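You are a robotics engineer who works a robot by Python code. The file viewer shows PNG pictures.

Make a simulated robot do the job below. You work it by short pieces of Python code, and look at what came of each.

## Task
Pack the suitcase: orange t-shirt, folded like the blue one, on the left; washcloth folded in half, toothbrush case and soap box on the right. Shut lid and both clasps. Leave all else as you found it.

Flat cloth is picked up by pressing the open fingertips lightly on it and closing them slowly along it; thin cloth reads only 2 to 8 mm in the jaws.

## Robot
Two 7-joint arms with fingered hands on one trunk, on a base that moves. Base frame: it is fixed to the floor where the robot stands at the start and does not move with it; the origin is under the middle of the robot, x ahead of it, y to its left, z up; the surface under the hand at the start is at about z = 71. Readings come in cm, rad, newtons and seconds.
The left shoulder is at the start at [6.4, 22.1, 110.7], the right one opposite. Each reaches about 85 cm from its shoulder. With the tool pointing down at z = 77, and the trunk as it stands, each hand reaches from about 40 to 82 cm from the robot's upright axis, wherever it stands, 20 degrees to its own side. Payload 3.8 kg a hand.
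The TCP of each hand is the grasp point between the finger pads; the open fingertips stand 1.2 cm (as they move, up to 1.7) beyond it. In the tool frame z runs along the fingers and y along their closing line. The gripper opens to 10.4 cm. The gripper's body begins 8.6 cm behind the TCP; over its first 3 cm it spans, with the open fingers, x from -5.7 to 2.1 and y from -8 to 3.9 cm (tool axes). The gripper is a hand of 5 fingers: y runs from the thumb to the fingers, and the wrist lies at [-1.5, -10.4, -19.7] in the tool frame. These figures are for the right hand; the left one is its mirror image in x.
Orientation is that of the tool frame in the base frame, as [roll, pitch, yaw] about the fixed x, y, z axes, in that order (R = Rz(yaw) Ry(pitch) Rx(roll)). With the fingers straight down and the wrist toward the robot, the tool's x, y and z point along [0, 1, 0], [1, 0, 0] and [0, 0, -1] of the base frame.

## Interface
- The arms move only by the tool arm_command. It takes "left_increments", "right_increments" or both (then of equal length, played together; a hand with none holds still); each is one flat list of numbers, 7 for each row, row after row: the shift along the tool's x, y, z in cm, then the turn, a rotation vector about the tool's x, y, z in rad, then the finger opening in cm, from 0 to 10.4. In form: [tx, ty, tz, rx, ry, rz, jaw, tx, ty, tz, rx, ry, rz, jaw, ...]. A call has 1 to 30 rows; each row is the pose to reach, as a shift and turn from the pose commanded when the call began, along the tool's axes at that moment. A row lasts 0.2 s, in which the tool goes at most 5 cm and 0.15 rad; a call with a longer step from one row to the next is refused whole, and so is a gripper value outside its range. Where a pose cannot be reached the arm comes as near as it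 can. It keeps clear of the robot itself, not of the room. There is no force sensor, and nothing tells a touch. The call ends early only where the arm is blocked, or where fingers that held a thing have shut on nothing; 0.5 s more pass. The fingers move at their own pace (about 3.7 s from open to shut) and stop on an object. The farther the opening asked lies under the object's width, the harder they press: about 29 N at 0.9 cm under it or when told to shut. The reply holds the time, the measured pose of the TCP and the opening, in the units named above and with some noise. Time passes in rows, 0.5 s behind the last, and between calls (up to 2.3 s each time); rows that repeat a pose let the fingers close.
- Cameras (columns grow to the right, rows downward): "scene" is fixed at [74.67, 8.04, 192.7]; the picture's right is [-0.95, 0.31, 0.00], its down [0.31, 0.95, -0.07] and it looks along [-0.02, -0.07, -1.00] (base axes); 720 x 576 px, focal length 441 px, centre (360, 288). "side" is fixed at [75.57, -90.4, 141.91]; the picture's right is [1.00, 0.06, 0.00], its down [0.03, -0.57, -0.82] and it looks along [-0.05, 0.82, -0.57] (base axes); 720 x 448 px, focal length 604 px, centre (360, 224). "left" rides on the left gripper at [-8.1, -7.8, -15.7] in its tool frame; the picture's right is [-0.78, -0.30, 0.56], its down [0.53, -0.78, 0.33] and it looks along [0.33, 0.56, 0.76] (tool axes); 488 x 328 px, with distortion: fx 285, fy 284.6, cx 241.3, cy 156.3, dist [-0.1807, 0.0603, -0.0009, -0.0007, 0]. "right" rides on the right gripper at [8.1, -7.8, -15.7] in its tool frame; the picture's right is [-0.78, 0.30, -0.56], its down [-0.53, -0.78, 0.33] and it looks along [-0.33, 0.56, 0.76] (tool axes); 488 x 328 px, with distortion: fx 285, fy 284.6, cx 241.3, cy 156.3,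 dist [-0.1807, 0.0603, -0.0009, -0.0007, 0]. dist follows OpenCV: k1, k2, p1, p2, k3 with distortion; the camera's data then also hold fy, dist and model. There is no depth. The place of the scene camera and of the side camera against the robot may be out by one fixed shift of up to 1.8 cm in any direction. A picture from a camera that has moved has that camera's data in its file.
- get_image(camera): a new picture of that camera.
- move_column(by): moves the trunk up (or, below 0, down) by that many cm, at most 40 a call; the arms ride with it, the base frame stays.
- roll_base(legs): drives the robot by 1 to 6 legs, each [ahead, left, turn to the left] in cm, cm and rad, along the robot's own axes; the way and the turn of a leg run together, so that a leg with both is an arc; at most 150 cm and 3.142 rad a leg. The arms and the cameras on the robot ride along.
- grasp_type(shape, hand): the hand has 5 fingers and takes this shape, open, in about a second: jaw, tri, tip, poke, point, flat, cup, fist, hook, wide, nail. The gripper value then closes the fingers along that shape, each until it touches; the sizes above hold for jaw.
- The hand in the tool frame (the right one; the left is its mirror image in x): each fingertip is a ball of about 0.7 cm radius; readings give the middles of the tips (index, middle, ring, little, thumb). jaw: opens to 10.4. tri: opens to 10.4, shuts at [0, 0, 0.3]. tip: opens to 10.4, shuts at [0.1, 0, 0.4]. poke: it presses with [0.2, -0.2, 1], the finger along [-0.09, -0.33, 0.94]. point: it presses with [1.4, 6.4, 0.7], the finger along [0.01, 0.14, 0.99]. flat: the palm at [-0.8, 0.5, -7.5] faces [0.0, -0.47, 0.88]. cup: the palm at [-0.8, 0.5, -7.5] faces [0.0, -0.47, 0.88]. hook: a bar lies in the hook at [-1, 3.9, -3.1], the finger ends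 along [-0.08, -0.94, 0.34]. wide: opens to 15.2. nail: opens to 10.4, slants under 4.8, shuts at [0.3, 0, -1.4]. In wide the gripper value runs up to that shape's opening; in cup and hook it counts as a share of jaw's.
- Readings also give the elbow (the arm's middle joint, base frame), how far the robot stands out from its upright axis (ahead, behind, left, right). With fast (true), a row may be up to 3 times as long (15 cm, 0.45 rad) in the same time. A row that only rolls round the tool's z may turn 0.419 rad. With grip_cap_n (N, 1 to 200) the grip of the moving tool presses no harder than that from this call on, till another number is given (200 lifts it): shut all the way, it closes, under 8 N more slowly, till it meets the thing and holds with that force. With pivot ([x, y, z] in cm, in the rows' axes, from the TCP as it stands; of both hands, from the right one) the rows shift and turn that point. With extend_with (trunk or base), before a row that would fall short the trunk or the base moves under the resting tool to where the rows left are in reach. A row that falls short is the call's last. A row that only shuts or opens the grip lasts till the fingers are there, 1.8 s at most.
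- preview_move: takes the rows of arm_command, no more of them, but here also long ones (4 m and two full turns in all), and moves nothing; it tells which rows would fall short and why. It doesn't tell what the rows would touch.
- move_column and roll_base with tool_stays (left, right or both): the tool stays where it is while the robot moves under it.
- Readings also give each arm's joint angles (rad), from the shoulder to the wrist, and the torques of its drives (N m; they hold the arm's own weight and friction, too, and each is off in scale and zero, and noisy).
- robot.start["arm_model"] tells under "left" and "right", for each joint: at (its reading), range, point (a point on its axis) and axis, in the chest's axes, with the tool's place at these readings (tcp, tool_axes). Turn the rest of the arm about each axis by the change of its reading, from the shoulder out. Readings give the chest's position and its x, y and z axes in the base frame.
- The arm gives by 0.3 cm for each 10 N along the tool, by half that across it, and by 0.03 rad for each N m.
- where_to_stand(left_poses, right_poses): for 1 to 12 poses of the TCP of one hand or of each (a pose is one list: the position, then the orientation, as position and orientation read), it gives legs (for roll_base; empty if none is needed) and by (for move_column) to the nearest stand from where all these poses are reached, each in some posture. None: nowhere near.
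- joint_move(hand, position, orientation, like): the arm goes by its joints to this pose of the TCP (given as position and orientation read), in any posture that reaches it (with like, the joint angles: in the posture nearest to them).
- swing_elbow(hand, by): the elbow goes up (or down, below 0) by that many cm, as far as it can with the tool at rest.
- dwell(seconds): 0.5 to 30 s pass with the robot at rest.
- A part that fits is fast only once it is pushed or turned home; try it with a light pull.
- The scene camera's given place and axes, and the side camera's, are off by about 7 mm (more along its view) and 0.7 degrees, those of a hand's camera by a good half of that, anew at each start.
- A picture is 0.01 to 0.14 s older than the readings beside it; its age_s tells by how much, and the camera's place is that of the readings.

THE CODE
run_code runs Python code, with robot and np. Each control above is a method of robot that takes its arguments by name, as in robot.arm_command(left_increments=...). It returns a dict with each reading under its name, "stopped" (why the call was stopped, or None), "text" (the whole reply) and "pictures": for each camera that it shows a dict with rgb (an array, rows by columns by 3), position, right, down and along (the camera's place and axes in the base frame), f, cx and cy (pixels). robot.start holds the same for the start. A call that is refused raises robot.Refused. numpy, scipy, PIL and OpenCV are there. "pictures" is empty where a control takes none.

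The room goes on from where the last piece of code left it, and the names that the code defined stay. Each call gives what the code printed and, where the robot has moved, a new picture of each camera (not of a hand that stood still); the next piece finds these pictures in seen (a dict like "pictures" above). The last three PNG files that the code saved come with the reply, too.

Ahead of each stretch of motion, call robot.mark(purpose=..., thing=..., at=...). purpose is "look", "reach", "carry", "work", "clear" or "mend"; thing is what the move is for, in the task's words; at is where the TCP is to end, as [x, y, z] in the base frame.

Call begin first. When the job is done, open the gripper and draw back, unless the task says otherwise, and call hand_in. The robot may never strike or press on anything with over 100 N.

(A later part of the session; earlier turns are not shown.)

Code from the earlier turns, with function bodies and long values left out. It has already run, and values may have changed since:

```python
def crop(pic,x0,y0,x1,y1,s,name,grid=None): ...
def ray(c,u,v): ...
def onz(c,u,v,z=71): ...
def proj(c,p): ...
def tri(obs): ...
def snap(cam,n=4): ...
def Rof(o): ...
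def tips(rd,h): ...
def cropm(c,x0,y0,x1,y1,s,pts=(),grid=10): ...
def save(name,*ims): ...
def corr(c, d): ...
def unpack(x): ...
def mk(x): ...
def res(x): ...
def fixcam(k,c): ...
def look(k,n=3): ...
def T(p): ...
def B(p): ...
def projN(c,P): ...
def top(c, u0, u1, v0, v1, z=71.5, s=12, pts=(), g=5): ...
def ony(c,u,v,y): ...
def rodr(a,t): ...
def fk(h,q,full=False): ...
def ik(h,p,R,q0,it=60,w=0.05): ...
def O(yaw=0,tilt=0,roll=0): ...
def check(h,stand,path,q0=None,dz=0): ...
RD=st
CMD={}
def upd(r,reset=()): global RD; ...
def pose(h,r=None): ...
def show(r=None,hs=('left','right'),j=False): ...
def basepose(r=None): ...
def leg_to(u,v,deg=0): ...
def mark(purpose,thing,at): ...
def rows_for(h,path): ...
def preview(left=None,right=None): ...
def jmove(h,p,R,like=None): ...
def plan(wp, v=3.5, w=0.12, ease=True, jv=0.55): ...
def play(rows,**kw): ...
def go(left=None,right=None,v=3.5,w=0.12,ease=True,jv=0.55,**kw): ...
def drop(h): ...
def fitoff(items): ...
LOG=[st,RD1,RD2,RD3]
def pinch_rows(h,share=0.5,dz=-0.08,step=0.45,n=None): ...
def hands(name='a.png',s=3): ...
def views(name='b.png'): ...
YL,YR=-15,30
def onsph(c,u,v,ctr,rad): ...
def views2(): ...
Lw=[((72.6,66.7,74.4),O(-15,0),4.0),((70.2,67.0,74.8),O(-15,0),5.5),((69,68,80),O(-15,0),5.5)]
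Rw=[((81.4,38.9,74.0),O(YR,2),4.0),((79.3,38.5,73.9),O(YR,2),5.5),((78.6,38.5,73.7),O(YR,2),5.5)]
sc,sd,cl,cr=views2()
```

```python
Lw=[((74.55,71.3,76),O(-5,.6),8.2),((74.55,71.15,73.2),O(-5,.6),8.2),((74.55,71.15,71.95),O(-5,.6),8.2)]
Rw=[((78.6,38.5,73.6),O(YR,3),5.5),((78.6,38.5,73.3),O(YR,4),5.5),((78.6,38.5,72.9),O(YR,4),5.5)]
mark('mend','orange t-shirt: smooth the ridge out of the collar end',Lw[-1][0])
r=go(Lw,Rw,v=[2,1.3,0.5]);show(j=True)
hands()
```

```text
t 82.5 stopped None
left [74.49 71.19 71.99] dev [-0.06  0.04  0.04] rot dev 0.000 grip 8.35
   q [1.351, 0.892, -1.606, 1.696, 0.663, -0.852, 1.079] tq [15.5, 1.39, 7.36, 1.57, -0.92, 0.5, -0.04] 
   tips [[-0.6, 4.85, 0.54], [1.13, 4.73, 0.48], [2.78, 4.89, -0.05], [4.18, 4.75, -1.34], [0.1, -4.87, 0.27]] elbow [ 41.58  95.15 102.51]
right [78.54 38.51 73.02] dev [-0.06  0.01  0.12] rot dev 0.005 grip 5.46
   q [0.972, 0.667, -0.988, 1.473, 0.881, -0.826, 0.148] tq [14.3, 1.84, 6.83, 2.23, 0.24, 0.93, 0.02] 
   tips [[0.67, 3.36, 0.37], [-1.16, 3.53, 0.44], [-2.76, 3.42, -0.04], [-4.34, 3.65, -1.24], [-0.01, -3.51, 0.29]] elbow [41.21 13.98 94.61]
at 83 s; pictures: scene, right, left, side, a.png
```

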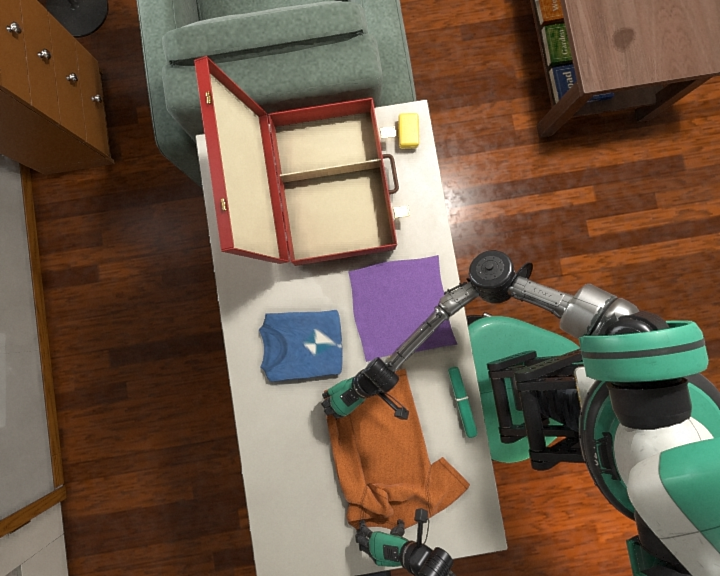

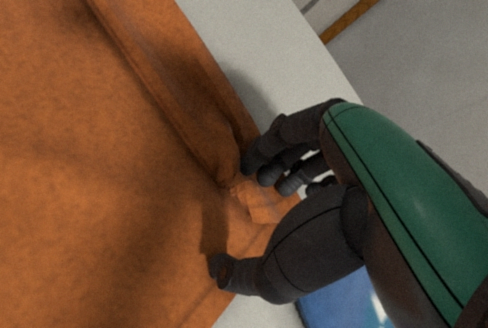

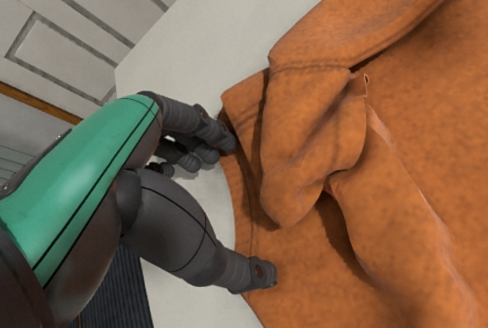

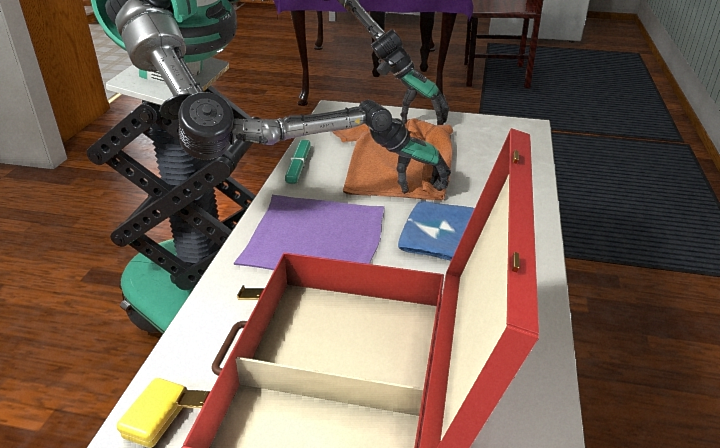

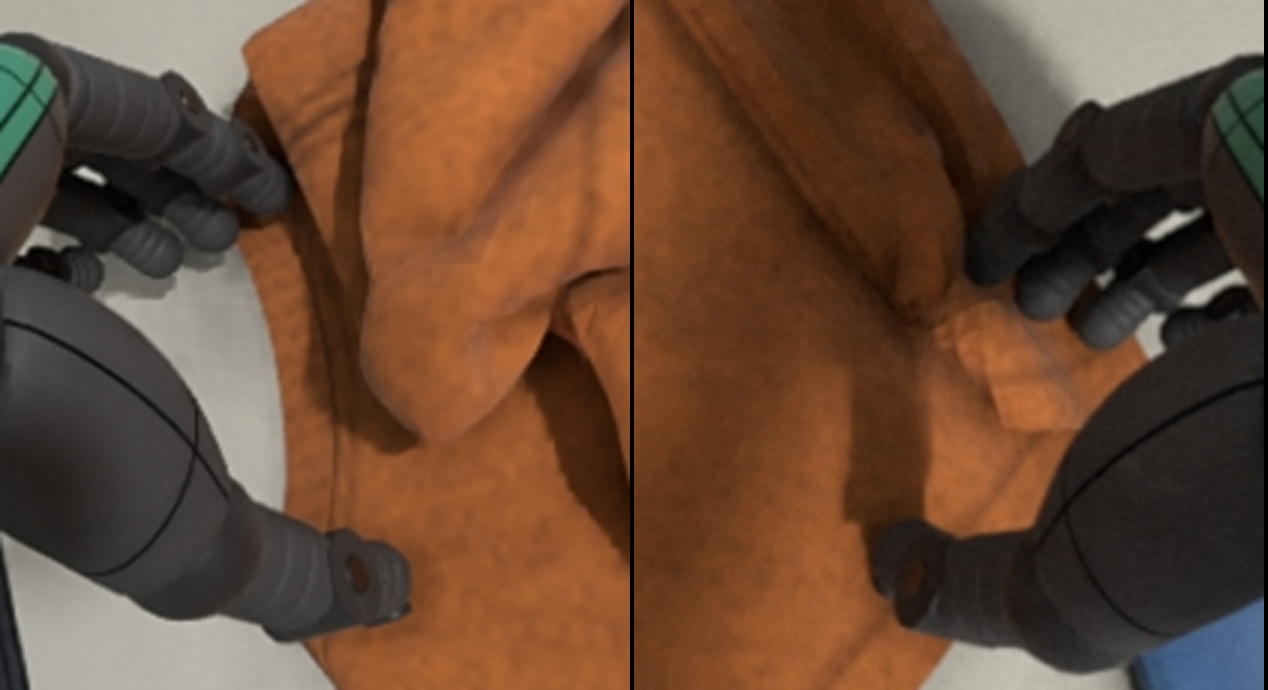

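```python
LOG.append(RD)
Lw=[((74.5,71.6,71.8),O(-4,1.2),8.2),((73.9,77.3,71.8),O(5,1.2),8.2)]
mark('mend','orange t-shirt: smooth the ridge out of the collar end',Lw[-1][0])
r=go(Lw,None,v=[0.4,0.8]);show(j=True)
sc,sd,cl,cr=views2()
```

```text
t 85.1 stopped None
left [73.86 77.33 71.83] dev [-0.04  0.03  0.03] rot dev 0.001 grip 8.39
   q [1.328, 1.007, -1.597, 1.73, 0.611, -0.874, 1.208] tq [15.23, 1.75, 7.17, 0.55, -1.0, 0.1, -0.03] 
   tips [[-0.6, 4.85, 0.54], [1.13, 4.73, 0.48], [2.78, 4.89, -0.05], [4.18, 4.75, -1.34], [0.1, -4.87, 0.27]] elbow [ 39.12  97.39 103.2 ]
right [78.54 38.52 73.02] dev [-0.06  0.02  0.12] rot dev 0.005 grip 5.54
   q [0.972, 0.667, -0.988, 1.471, 0.881, -0.826, 0.148] tq [14.42, 1.84, 6.92, 2.19, 0.21, 0.93, 0.02] 
   tips [[0.67, 3.36, 0.37], [-1.16, 3.53, 0.44], [-2.76, 3.42, -0.04], [-4.34, 3.65, -1.24], [0.01, -3.66, 0.3]] elbow [41.21 13.98 94.61]
at 85 s; pictures: scene, left, side, b.png, c.png, a.png
```

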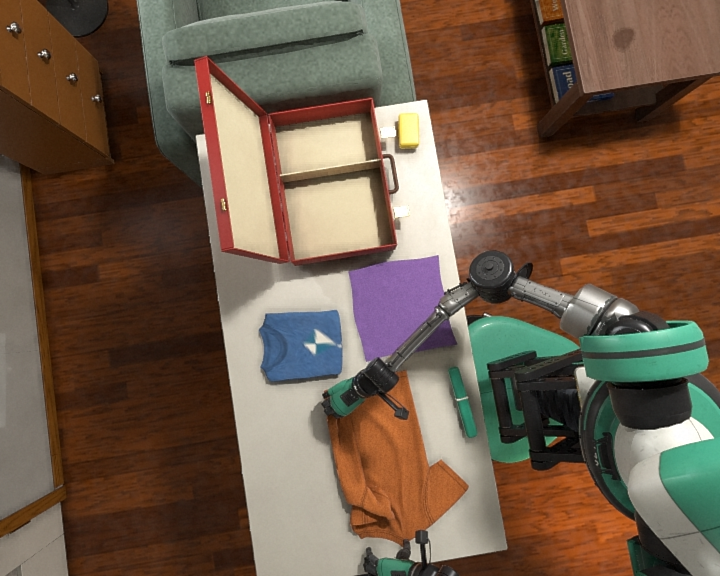

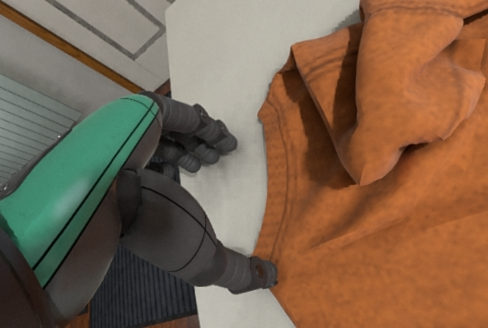

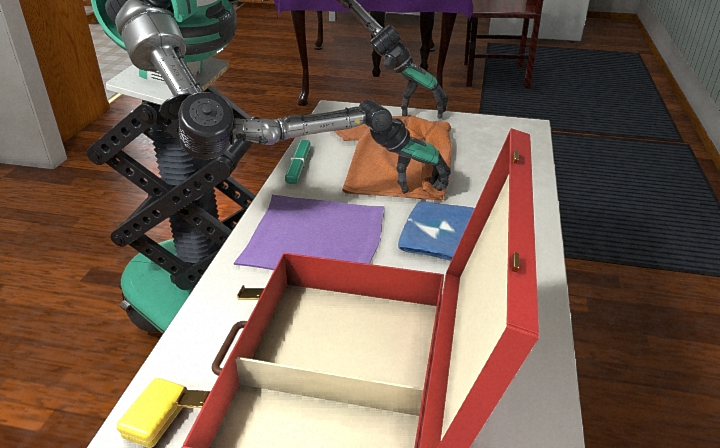

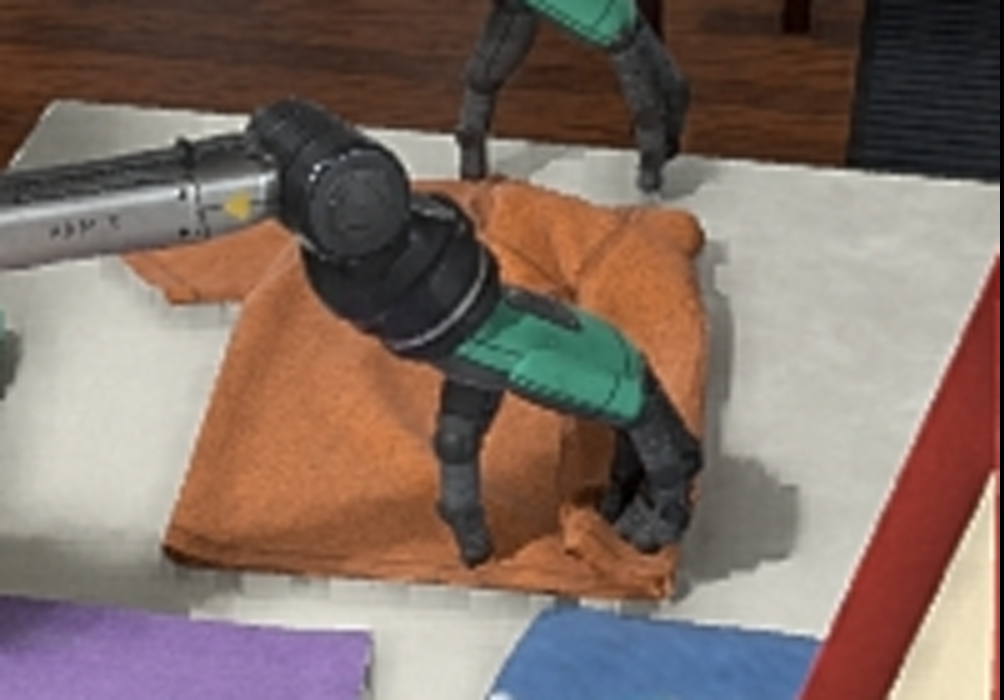

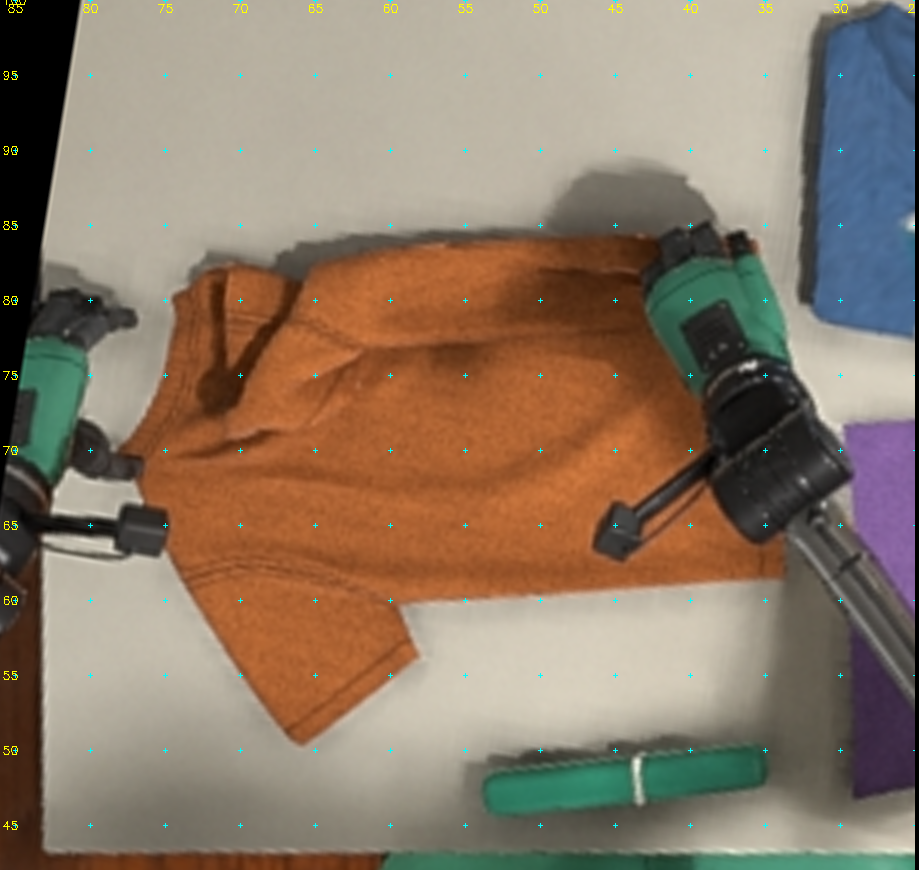

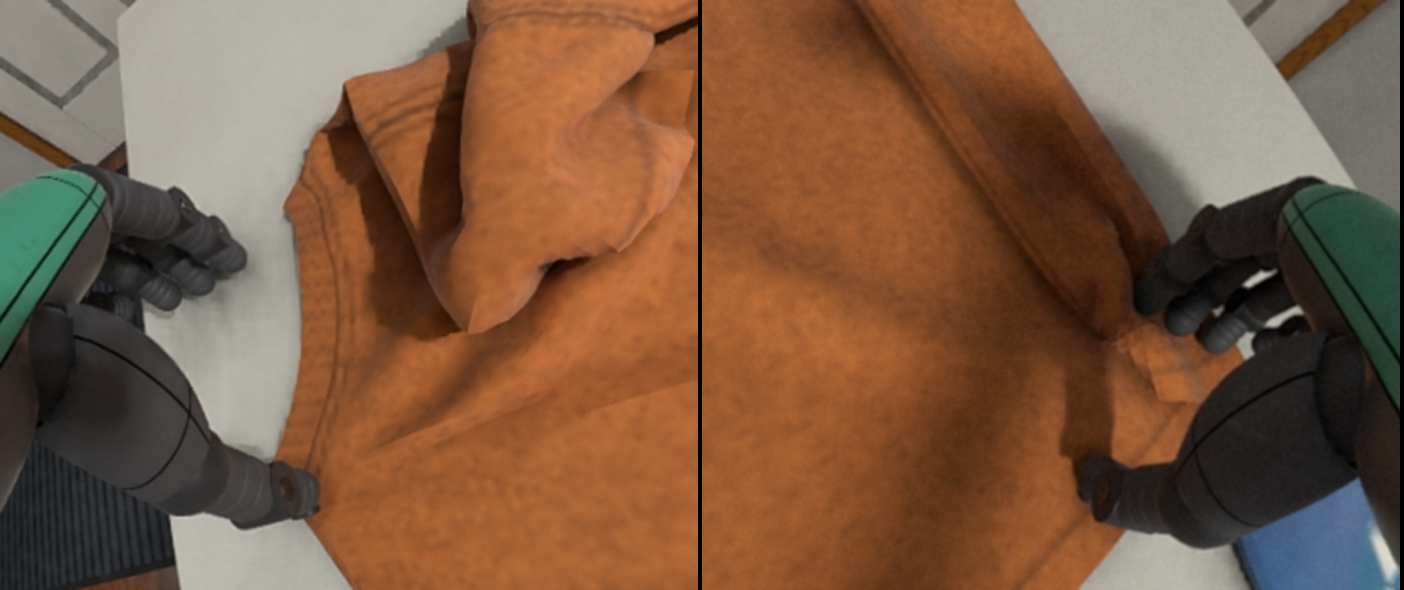

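```python
LOG.append(RD)
Lw=[((74.4,76,75.8),O(4,-2),8.2),((76.0,70.6,76),O(2,-6),8.2),((76.0,70.1,73.8),O(2,-6),8.2),((76.0,70.1,72.5),O(2,-6),8.2)]
mark('mend','orange t-shirt: smooth the pleat out of the far shoulder',(75.6,75.2,72.5))
r=go(Lw,None,v=[1.8,2,1.2,0.5]);show(j=True,hs=('left',));hands()
```

```text
t 88.0 stopped None
left [75.95 70.08 72.58] dev [-0.05 -0.02  0.08] rot dev 0.004 grip 8.11
   q [1.389, 0.773, -1.58, 1.564, 0.815, -0.988, 1.07] tq [16.91, 1.13, 7.33, 0.4, -0.88, 0.33, 0.02] 
   tips [[-0.57, 4.67, 0.4], [1.13, 4.73, 0.48], [2.78, 4.89, -0.05], [4.18, 4.75, -1.34], [0.1, -4.87, 0.27]] elbow [ 44.16  92.53 102.59]
at 88 s; pictures: scene, left, side, a.png
```

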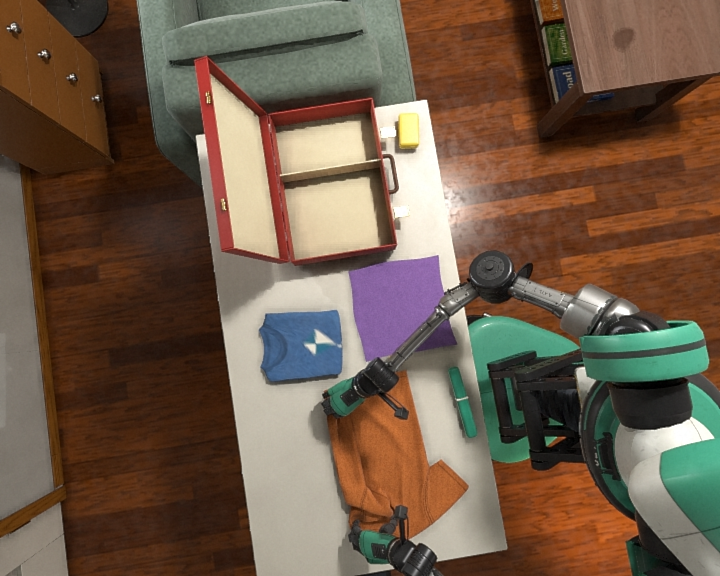

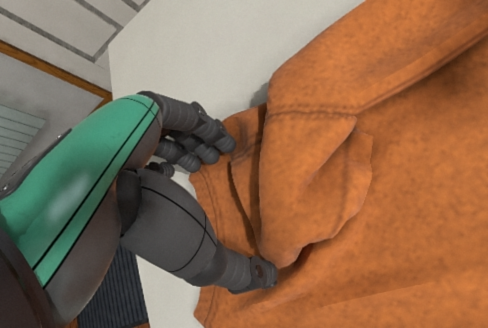

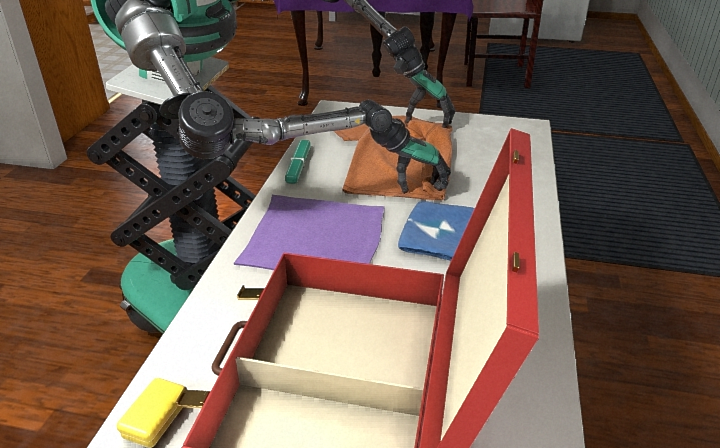

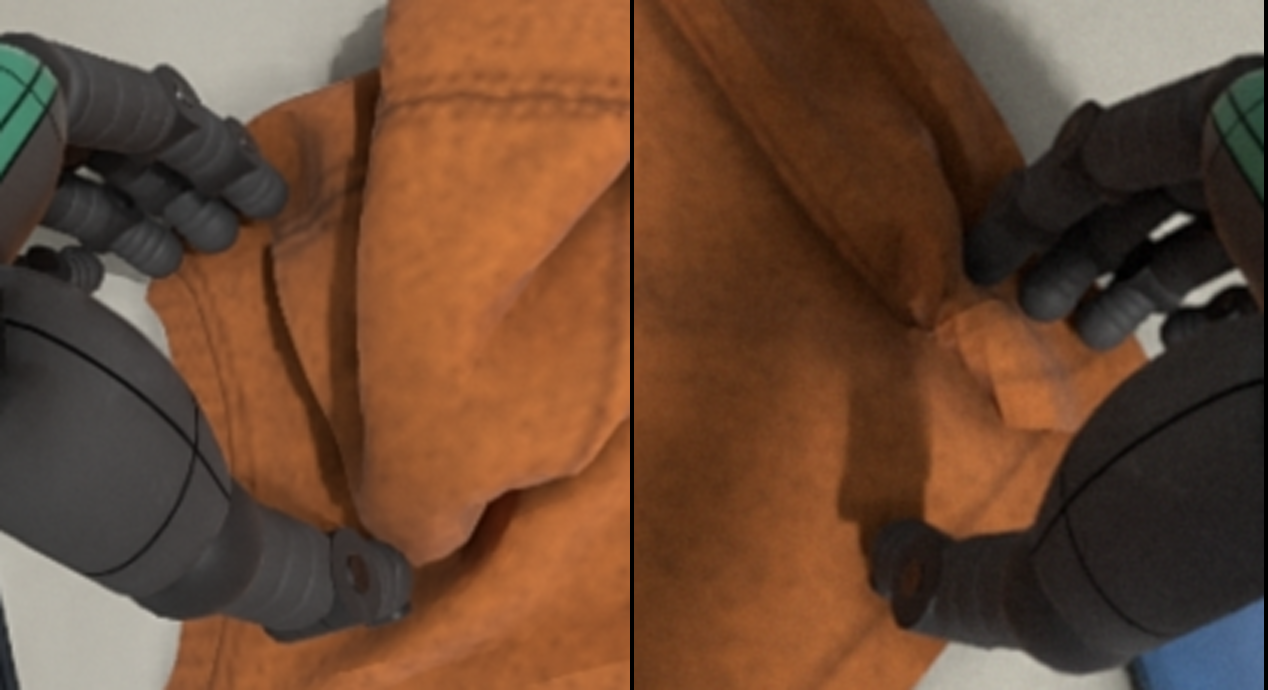

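```python
LOG.append(RD)
Lw=[((76.0,70.4,72.2),O(2,-6),8.2),((75.9,75.5,72.15),O(2,-6),8.2)]
r=go(Lw,None,v=[0.3,0.7]);show(j=True,hs=('left',))
sc,sd,cl,cr=views2()
```

```text
t 90.7 stopped None
left [75.87 75.43 72.31] dev [-0.03 -0.07  0.16] rot dev 0.008 grip 8.27
   q [1.389, 0.887, -1.588, 1.566, 0.866, -0.904, 0.976] tq [15.92, 1.77, 6.3, -0.25, -0.88, -0.2, -0.01] 
   tips [[-0.63, 4.83, 0.32], [1.11, 4.8, 0.25], [2.78, 4.89, -0.05], [4.18, 4.75, -1.34], [0.1, -4.87, 0.27]] elbow [ 42.03  95.03 103.41]
at 91 s; pictures: scene, left, side, b.png, c.png, a.png
```

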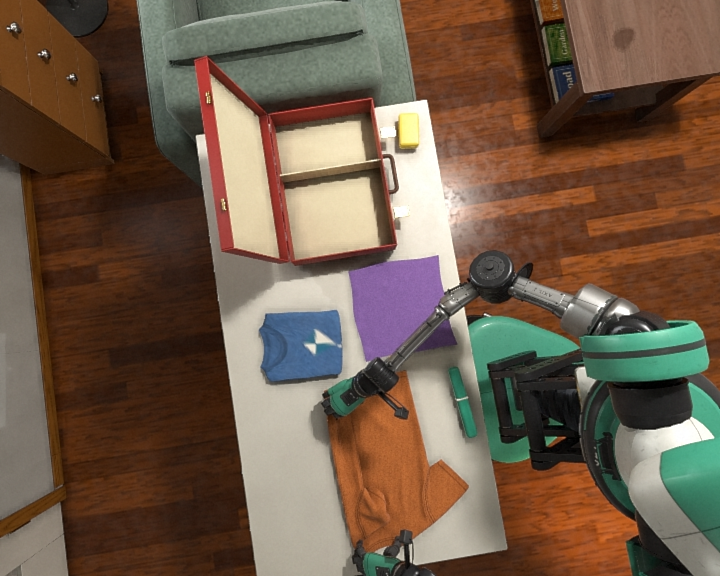

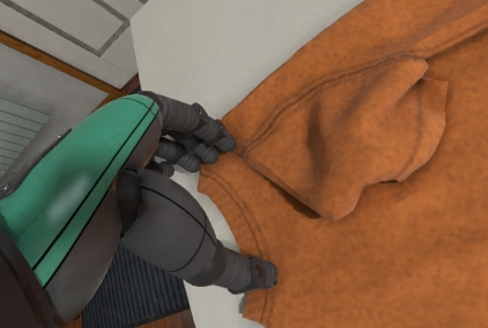

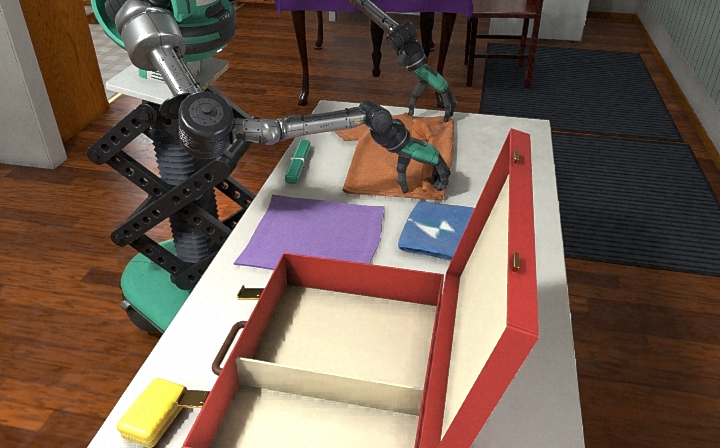

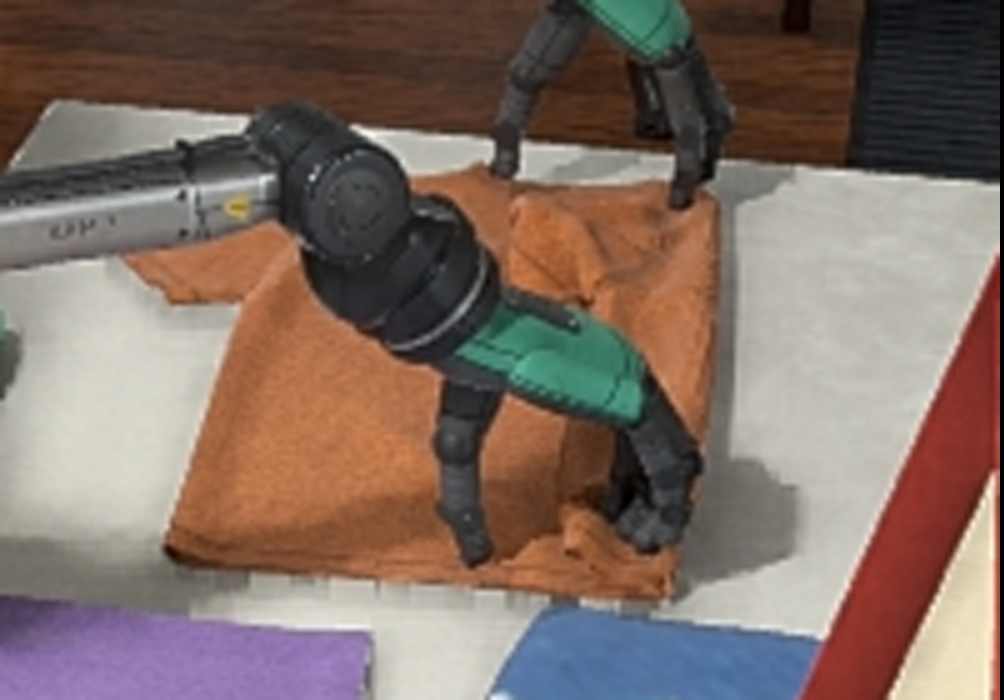

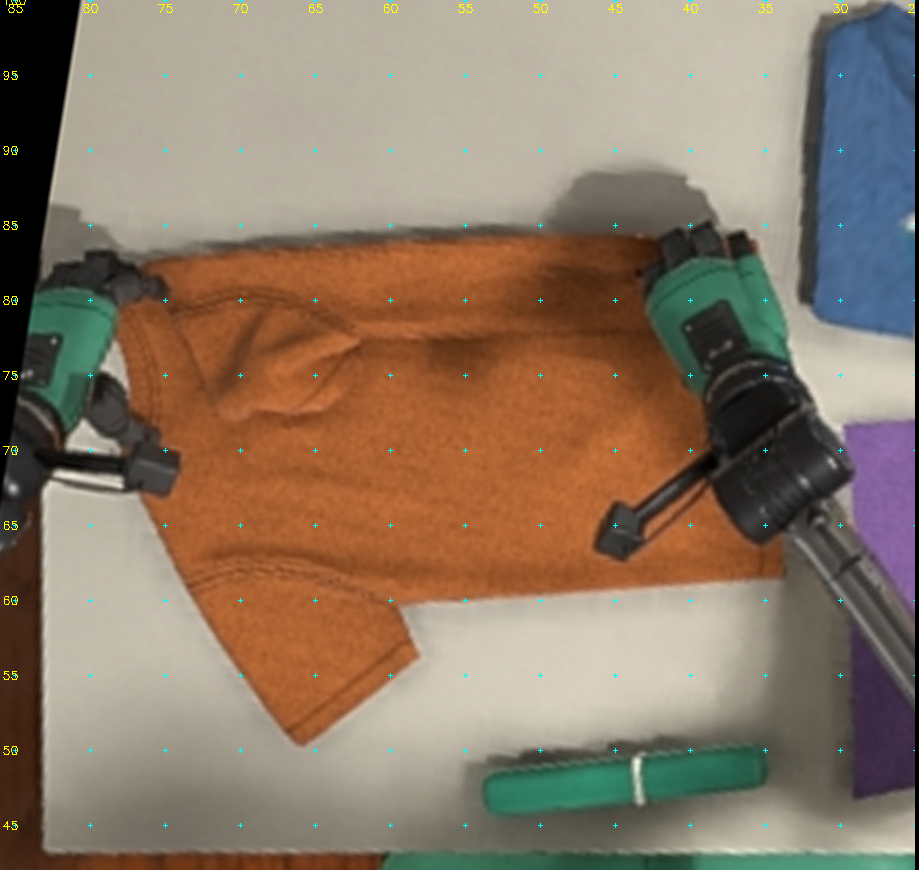

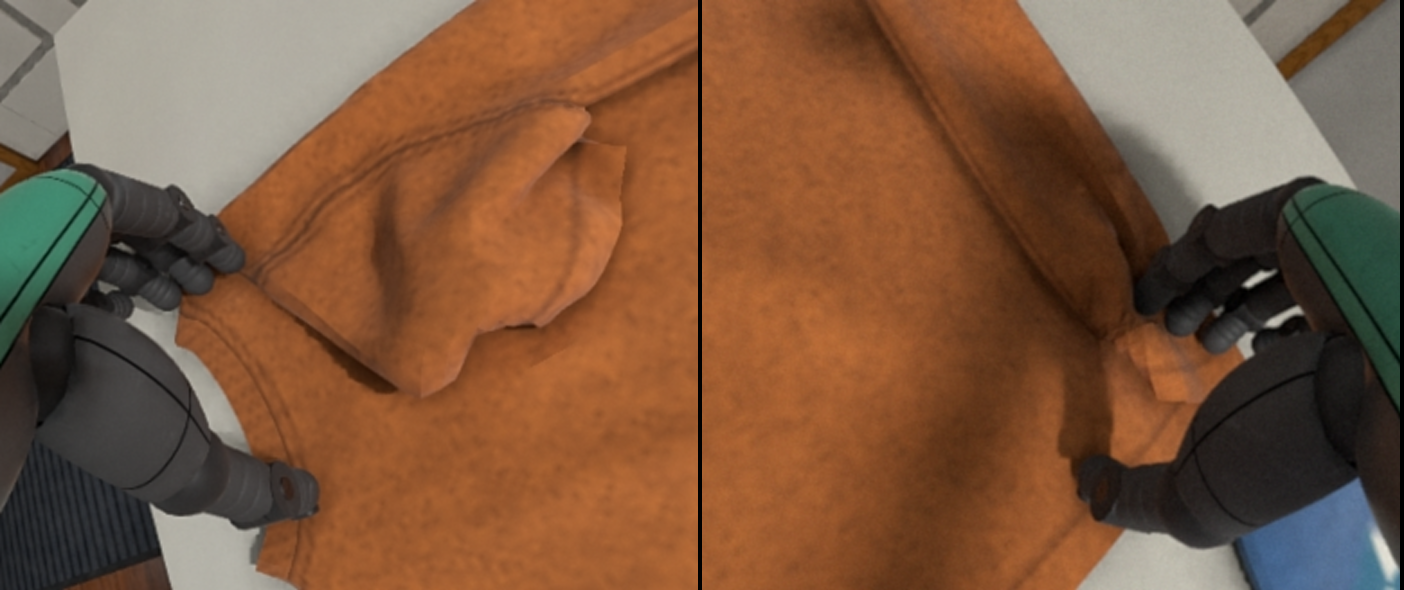

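```python
LOG.append(RD)
Lw=[((75,75,76.5),O(0,-3),7.5),((60,67.5,79),O(-8,0),4.6),((54.4,65.1,75),O(-9,.6),4.4)]
Rw=[((78,38.3,77),O(YR,3),5.5),((66,38,80),O(32,2),5),((61,38,78),O(35,2),4)]
pv=robot.preview_move(left_increments=rows_for('left',Lw),right_increments=rows_for('right',Rw));print(pv['text'])
if 'short' not in pv['text']:
    mark('reach','orange t-shirt near sleeve',Lw[-1][0])
    r=go(Lw,Rw,v=[2,3,2]);show(j=True);LOG.append(RD)
    sc,sd,cl,cr=views2()
    save('a.png',top(cl,46,70,52,78,z=71.15,s=24,g=2),top(cr,54,86,28,52,z=71.75,s=20,g=2))
```

```text
every row is in reach
left fingertips at the last pose, as now bent (base frame): [[68.3, 53.6, 74.6], [68.9, 55.3, 74.7], [69.5, 56.7, 75.0], [69.7, 58.2, 76.4], [59.3, 57.2, 74.6]]
right fingertips at the last pose, as now bent (base frame): [[69.0, 30.0, 77.8], [69.8, 28.5, 77.8], [70.5, 27.0, 78.2], [71.3, 25.7, 79.4], [63.0, 26.4, 77.6]]
t 94.1 stopped None
left [54.31 65.16 75.05] dev [-0.09  0.06  0.05] rot dev 0.005 grip 4.25
   q [1.25, 1.114, -1.712, 2.433, 0.291, -1.213, 1.435] tq [10.17, 1.88, 5.52, 2.86, -1.14, 0.18, -0.02] 
   tips [[-0.57, 2.91, 0.5], [1.15, 2.92, 0.38], [2.7, 3.01, 0.04], [4.36, 3.22, -1.22], [-0.04, -3.0, 0.2]] elbow [ 36.09  99.25 102.8 ]
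right [60.93 38.03 78.06] dev [-0.07  0.03  0.06] rot dev 0.007 grip 3.9
   q [0.749, 1.124, -0.934, 2.231, 0.796, -0.93, 0.464] tq [9.91, 3.53, 6.97, 1.49, 0.15, 0.89, -0.03] 
   tips [[0.57, 2.75, 0.37], [-1.14, 2.71, 0.36], [-2.7, 2.79, 0.01], [-4.36, 3.0, -1.18], [-0.02, -2.81, 0.3]] elbow [32.07  4.71 99.2 ]
at 94 s; pictures: scene, right, left, side, b.png, c.png, a.png
```

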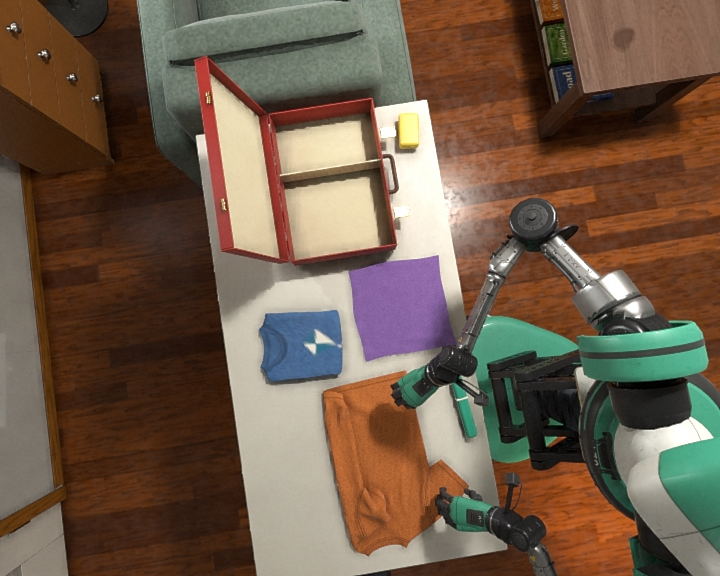

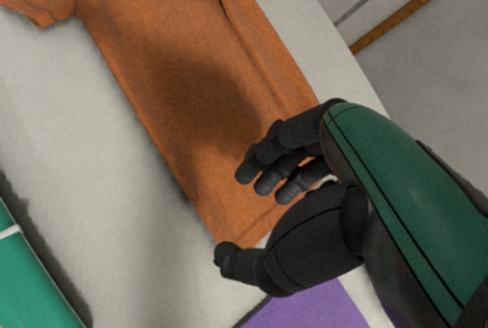

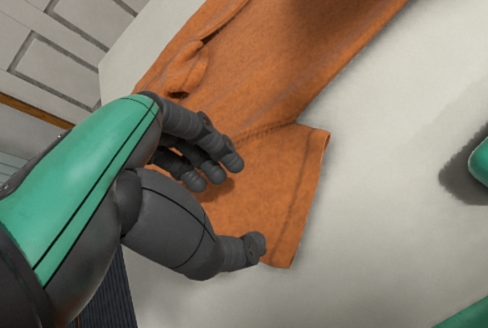

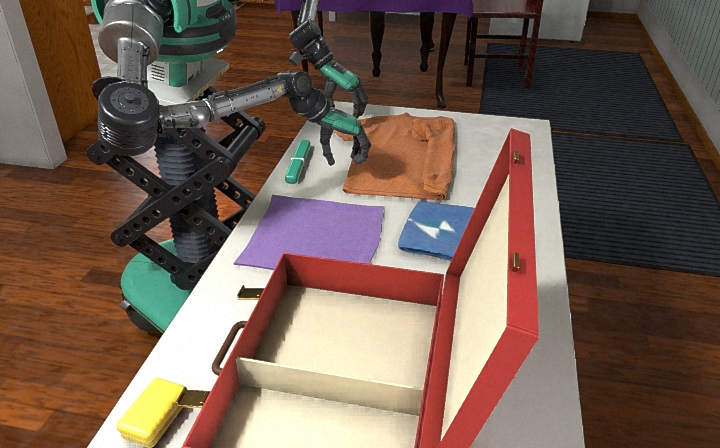

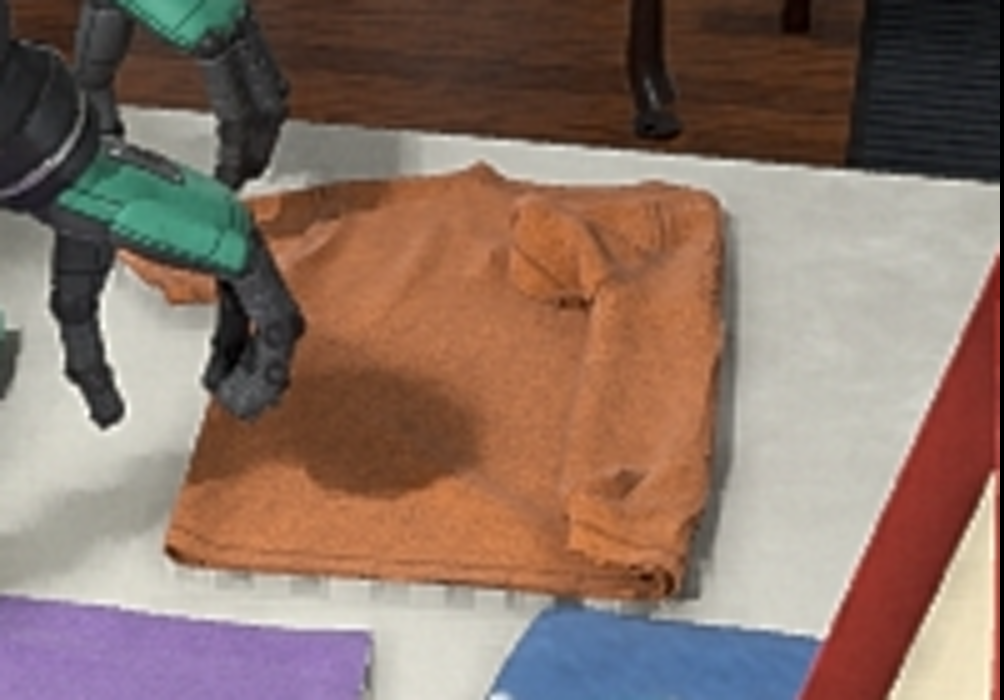

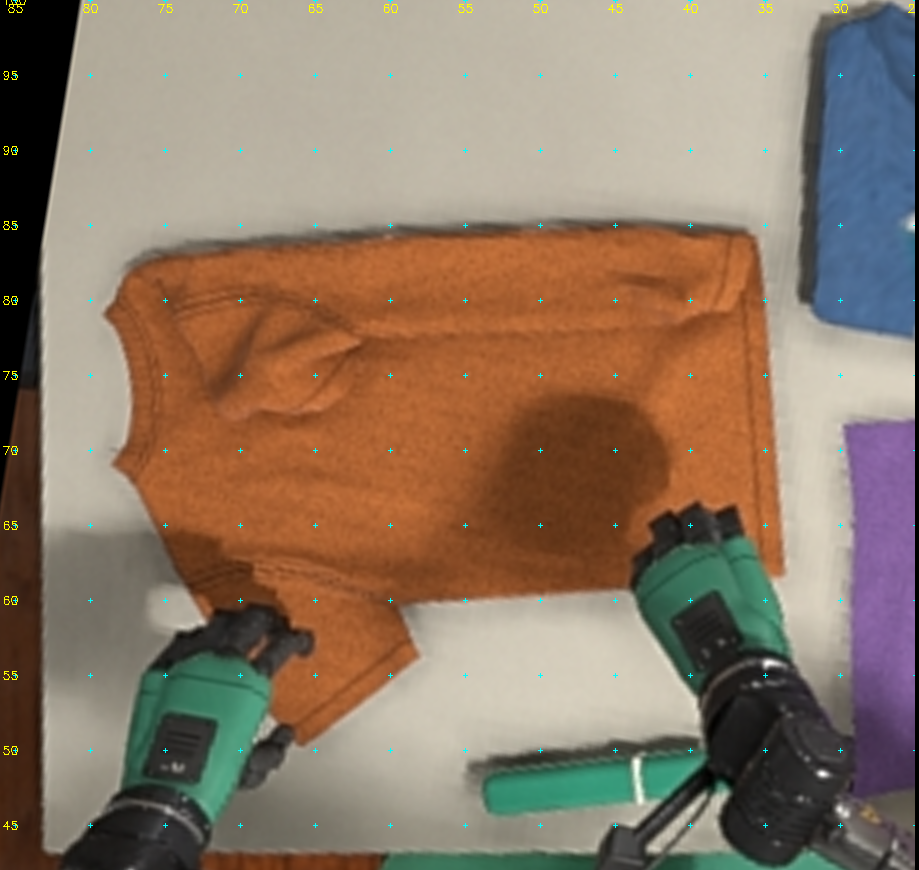

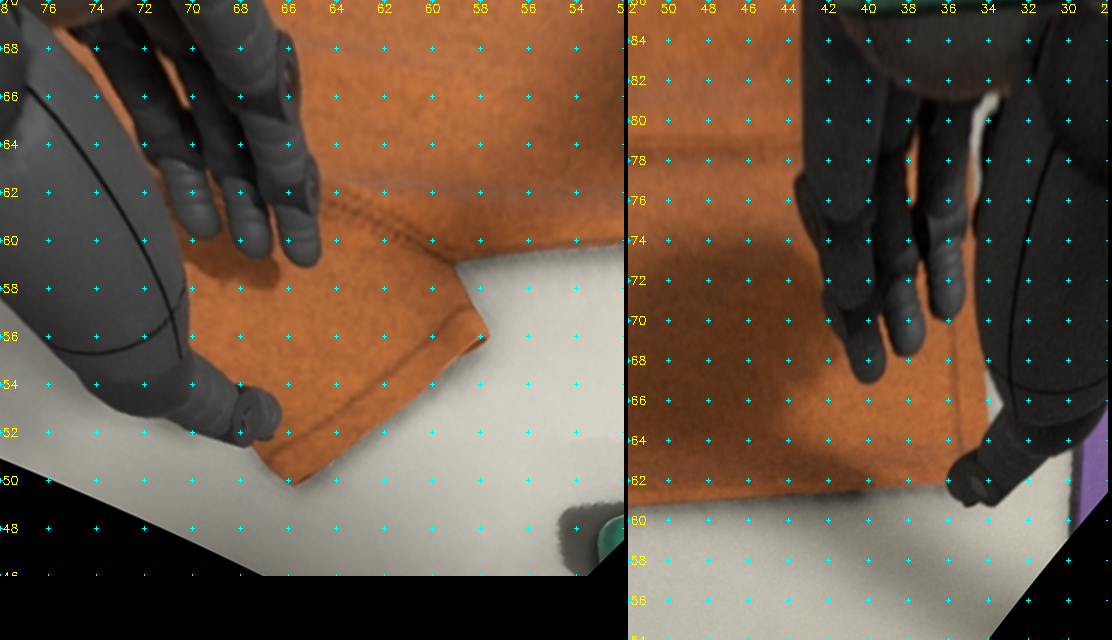

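```python
mark('work','orange t-shirt: pinch the near sleeve',(56,64.9,71.8))
a=plan({'left':[((53.95,65.15,73),O(-9,1),4.4),((53.95,65.15,71.85),O(-9,1),4.4)]},v=[1.2,0.5])
sv=list(CMD['left']);CMD['left']=list(a['left'][-1]);b=pinch_rows('left');CMD['left']=sv
r=play({'left':a['left']+[a['left'][-1]]+b},grip_cap_n=14);show(j=True,hs=('left',));LOG.append(RD)
if RD['left_grip_width']>0.25:
    mark('work','orange t-shirt: fold the near side in',(67,65.4,81.3))
    r=go([((57,65,75),O(-9,1),0),((61,65.2,79.3),O(-9,0),0),((67,65.4,81.3),O(-9,-4),0)],None,v=1.4);show(j=True,hs=('left',));LOG.append(RD)
sc,sd,cl,cr=views2()
```

```text
t 98.0 stopped None
left [55.84 64.84 71.88] dev [-0.04 -0.    0.11] rot dev 0.003 grip 0.74
   q [1.196, 1.052, -1.716, 2.318, 0.237, -1.157, 1.443] tq [9.35, 2.32, 4.48, 2.66, -0.97, 0.08, 0.04] 
   tips [[-0.66, 1.03, 0.36], [1.11, 0.79, 0.21], [2.66, 0.72, -0.08], [4.3, 0.81, -1.15], [-0.22, -0.57, -0.03]] elbow [ 36.88  98.26 101.31]
t 101.0 stopped None
left [66.92 65.43 81.33] dev [-0.08  0.03  0.03] rot dev 0.007 grip 0.0
   q [1.482, 0.955, -1.545, 2.065, 0.827, -1.162, 1.094] tq [14.23, 0.67, 7.41, 1.49, -1.15, 0.39, 0.02] 
   tips [[-0.79, 0.86, 0.49], [1.04, 0.58, 0.33], [2.71, 0.14, 0.0], [4.31, 0.39, -1.18], [-0.1, -0.45, 0.22]] elbow [ 41.3  96.4 105.6]
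at 102 s; pictures: scene, left, side, b.png, c.png, a.png
```

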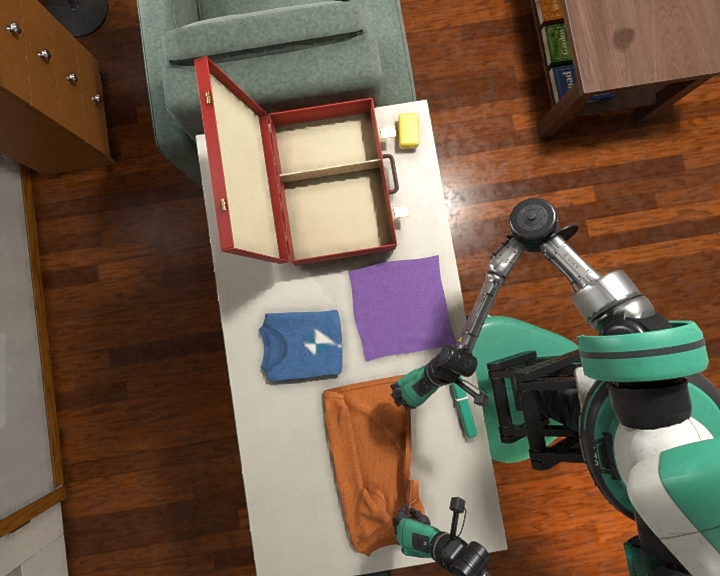

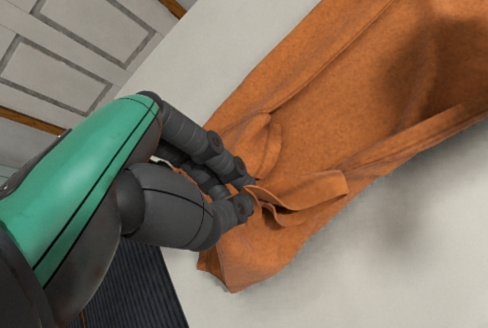

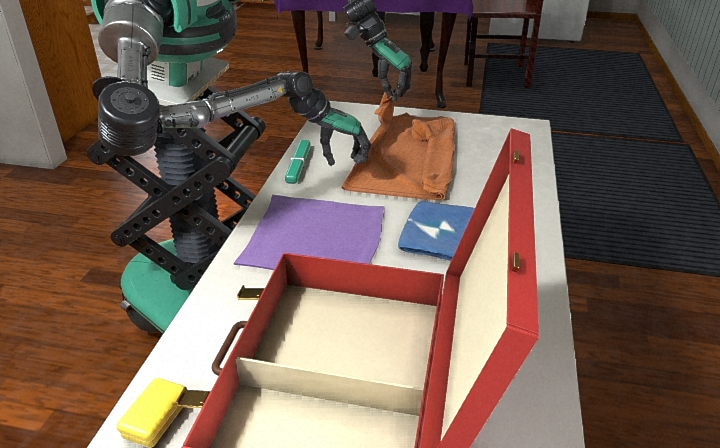

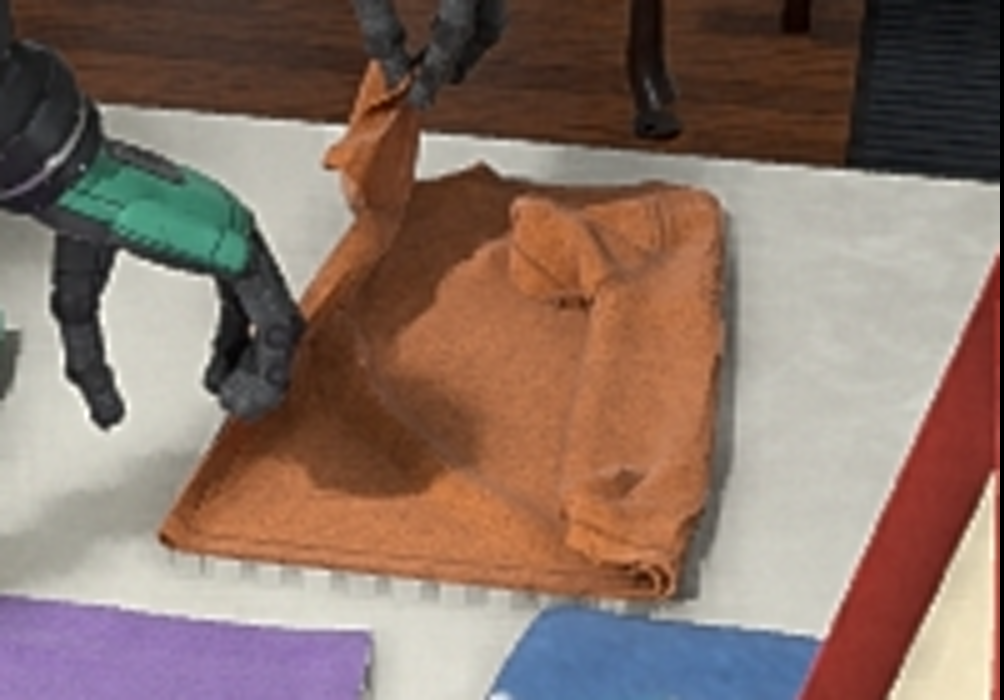

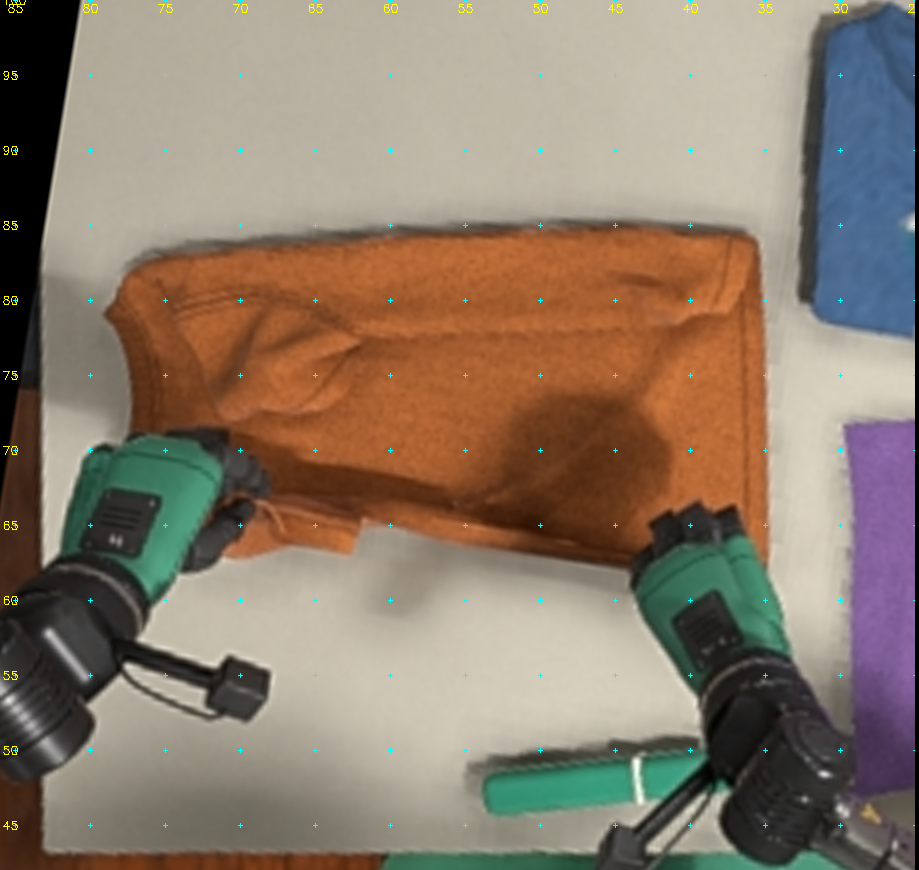

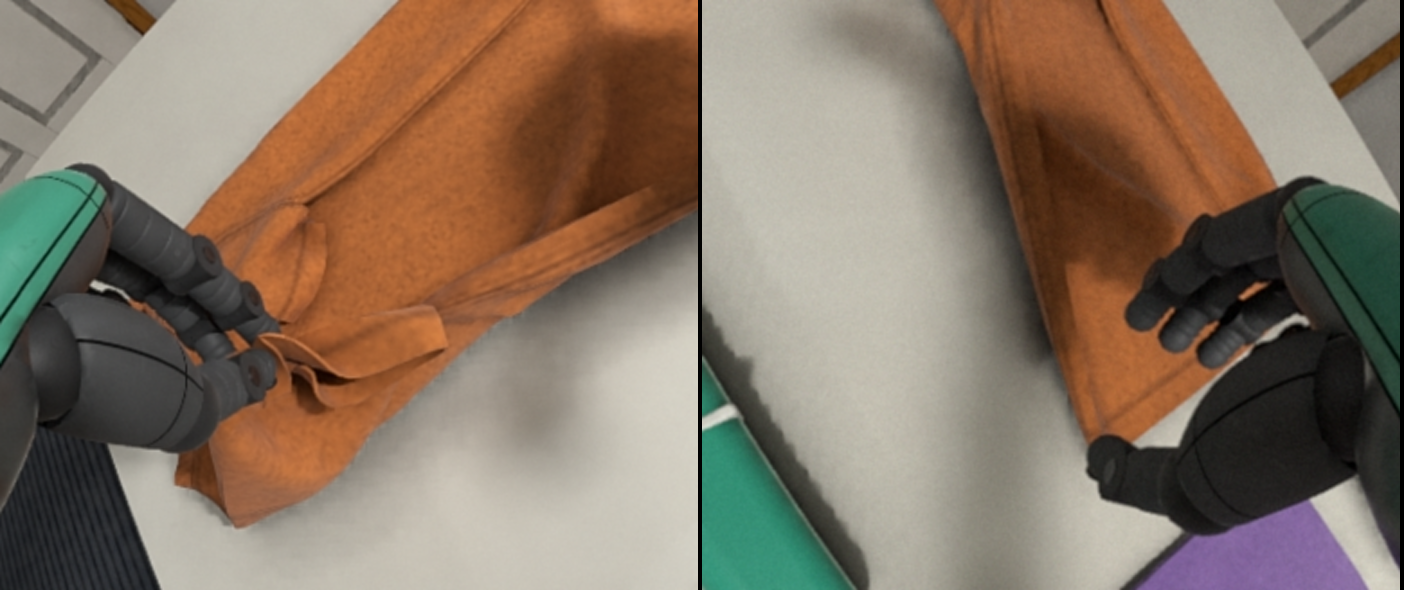

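```python
mark('work','orange t-shirt: fold the near side in',(76,65.7,75.5))
r=go([((72.5,65.5,79.5),O(-9,-9),0),((76.3,65.6,75.8),O(-9,-14),0)],None,v=1.4);show(j=True,hs=('left',));LOG.append(RD)
sc,sd,cl,cr=views2()
```

```text
t 104.4 stopped None
left [76.26 65.57 75.76] dev [-0.04 -0.03 -0.04] rot dev 0.005 grip 0.0
   q [1.47, 0.639, -1.543, 1.438, 1.084, -1.087, 0.749] tq [18.74, 0.79, 7.11, 1.23, -0.74, 0.53, 0.1] 
   tips [[-0.79, 0.86, 0.49], [1.04, 0.58, 0.33], [2.71, 0.14, 0.0], [4.31, 0.39, -1.18], [-0.1, -0.45, 0.22]] elbow [ 46.89  89.3  103.69]
at 105 s; pictures: scene, left, side, b.png, c.png, a.png
```

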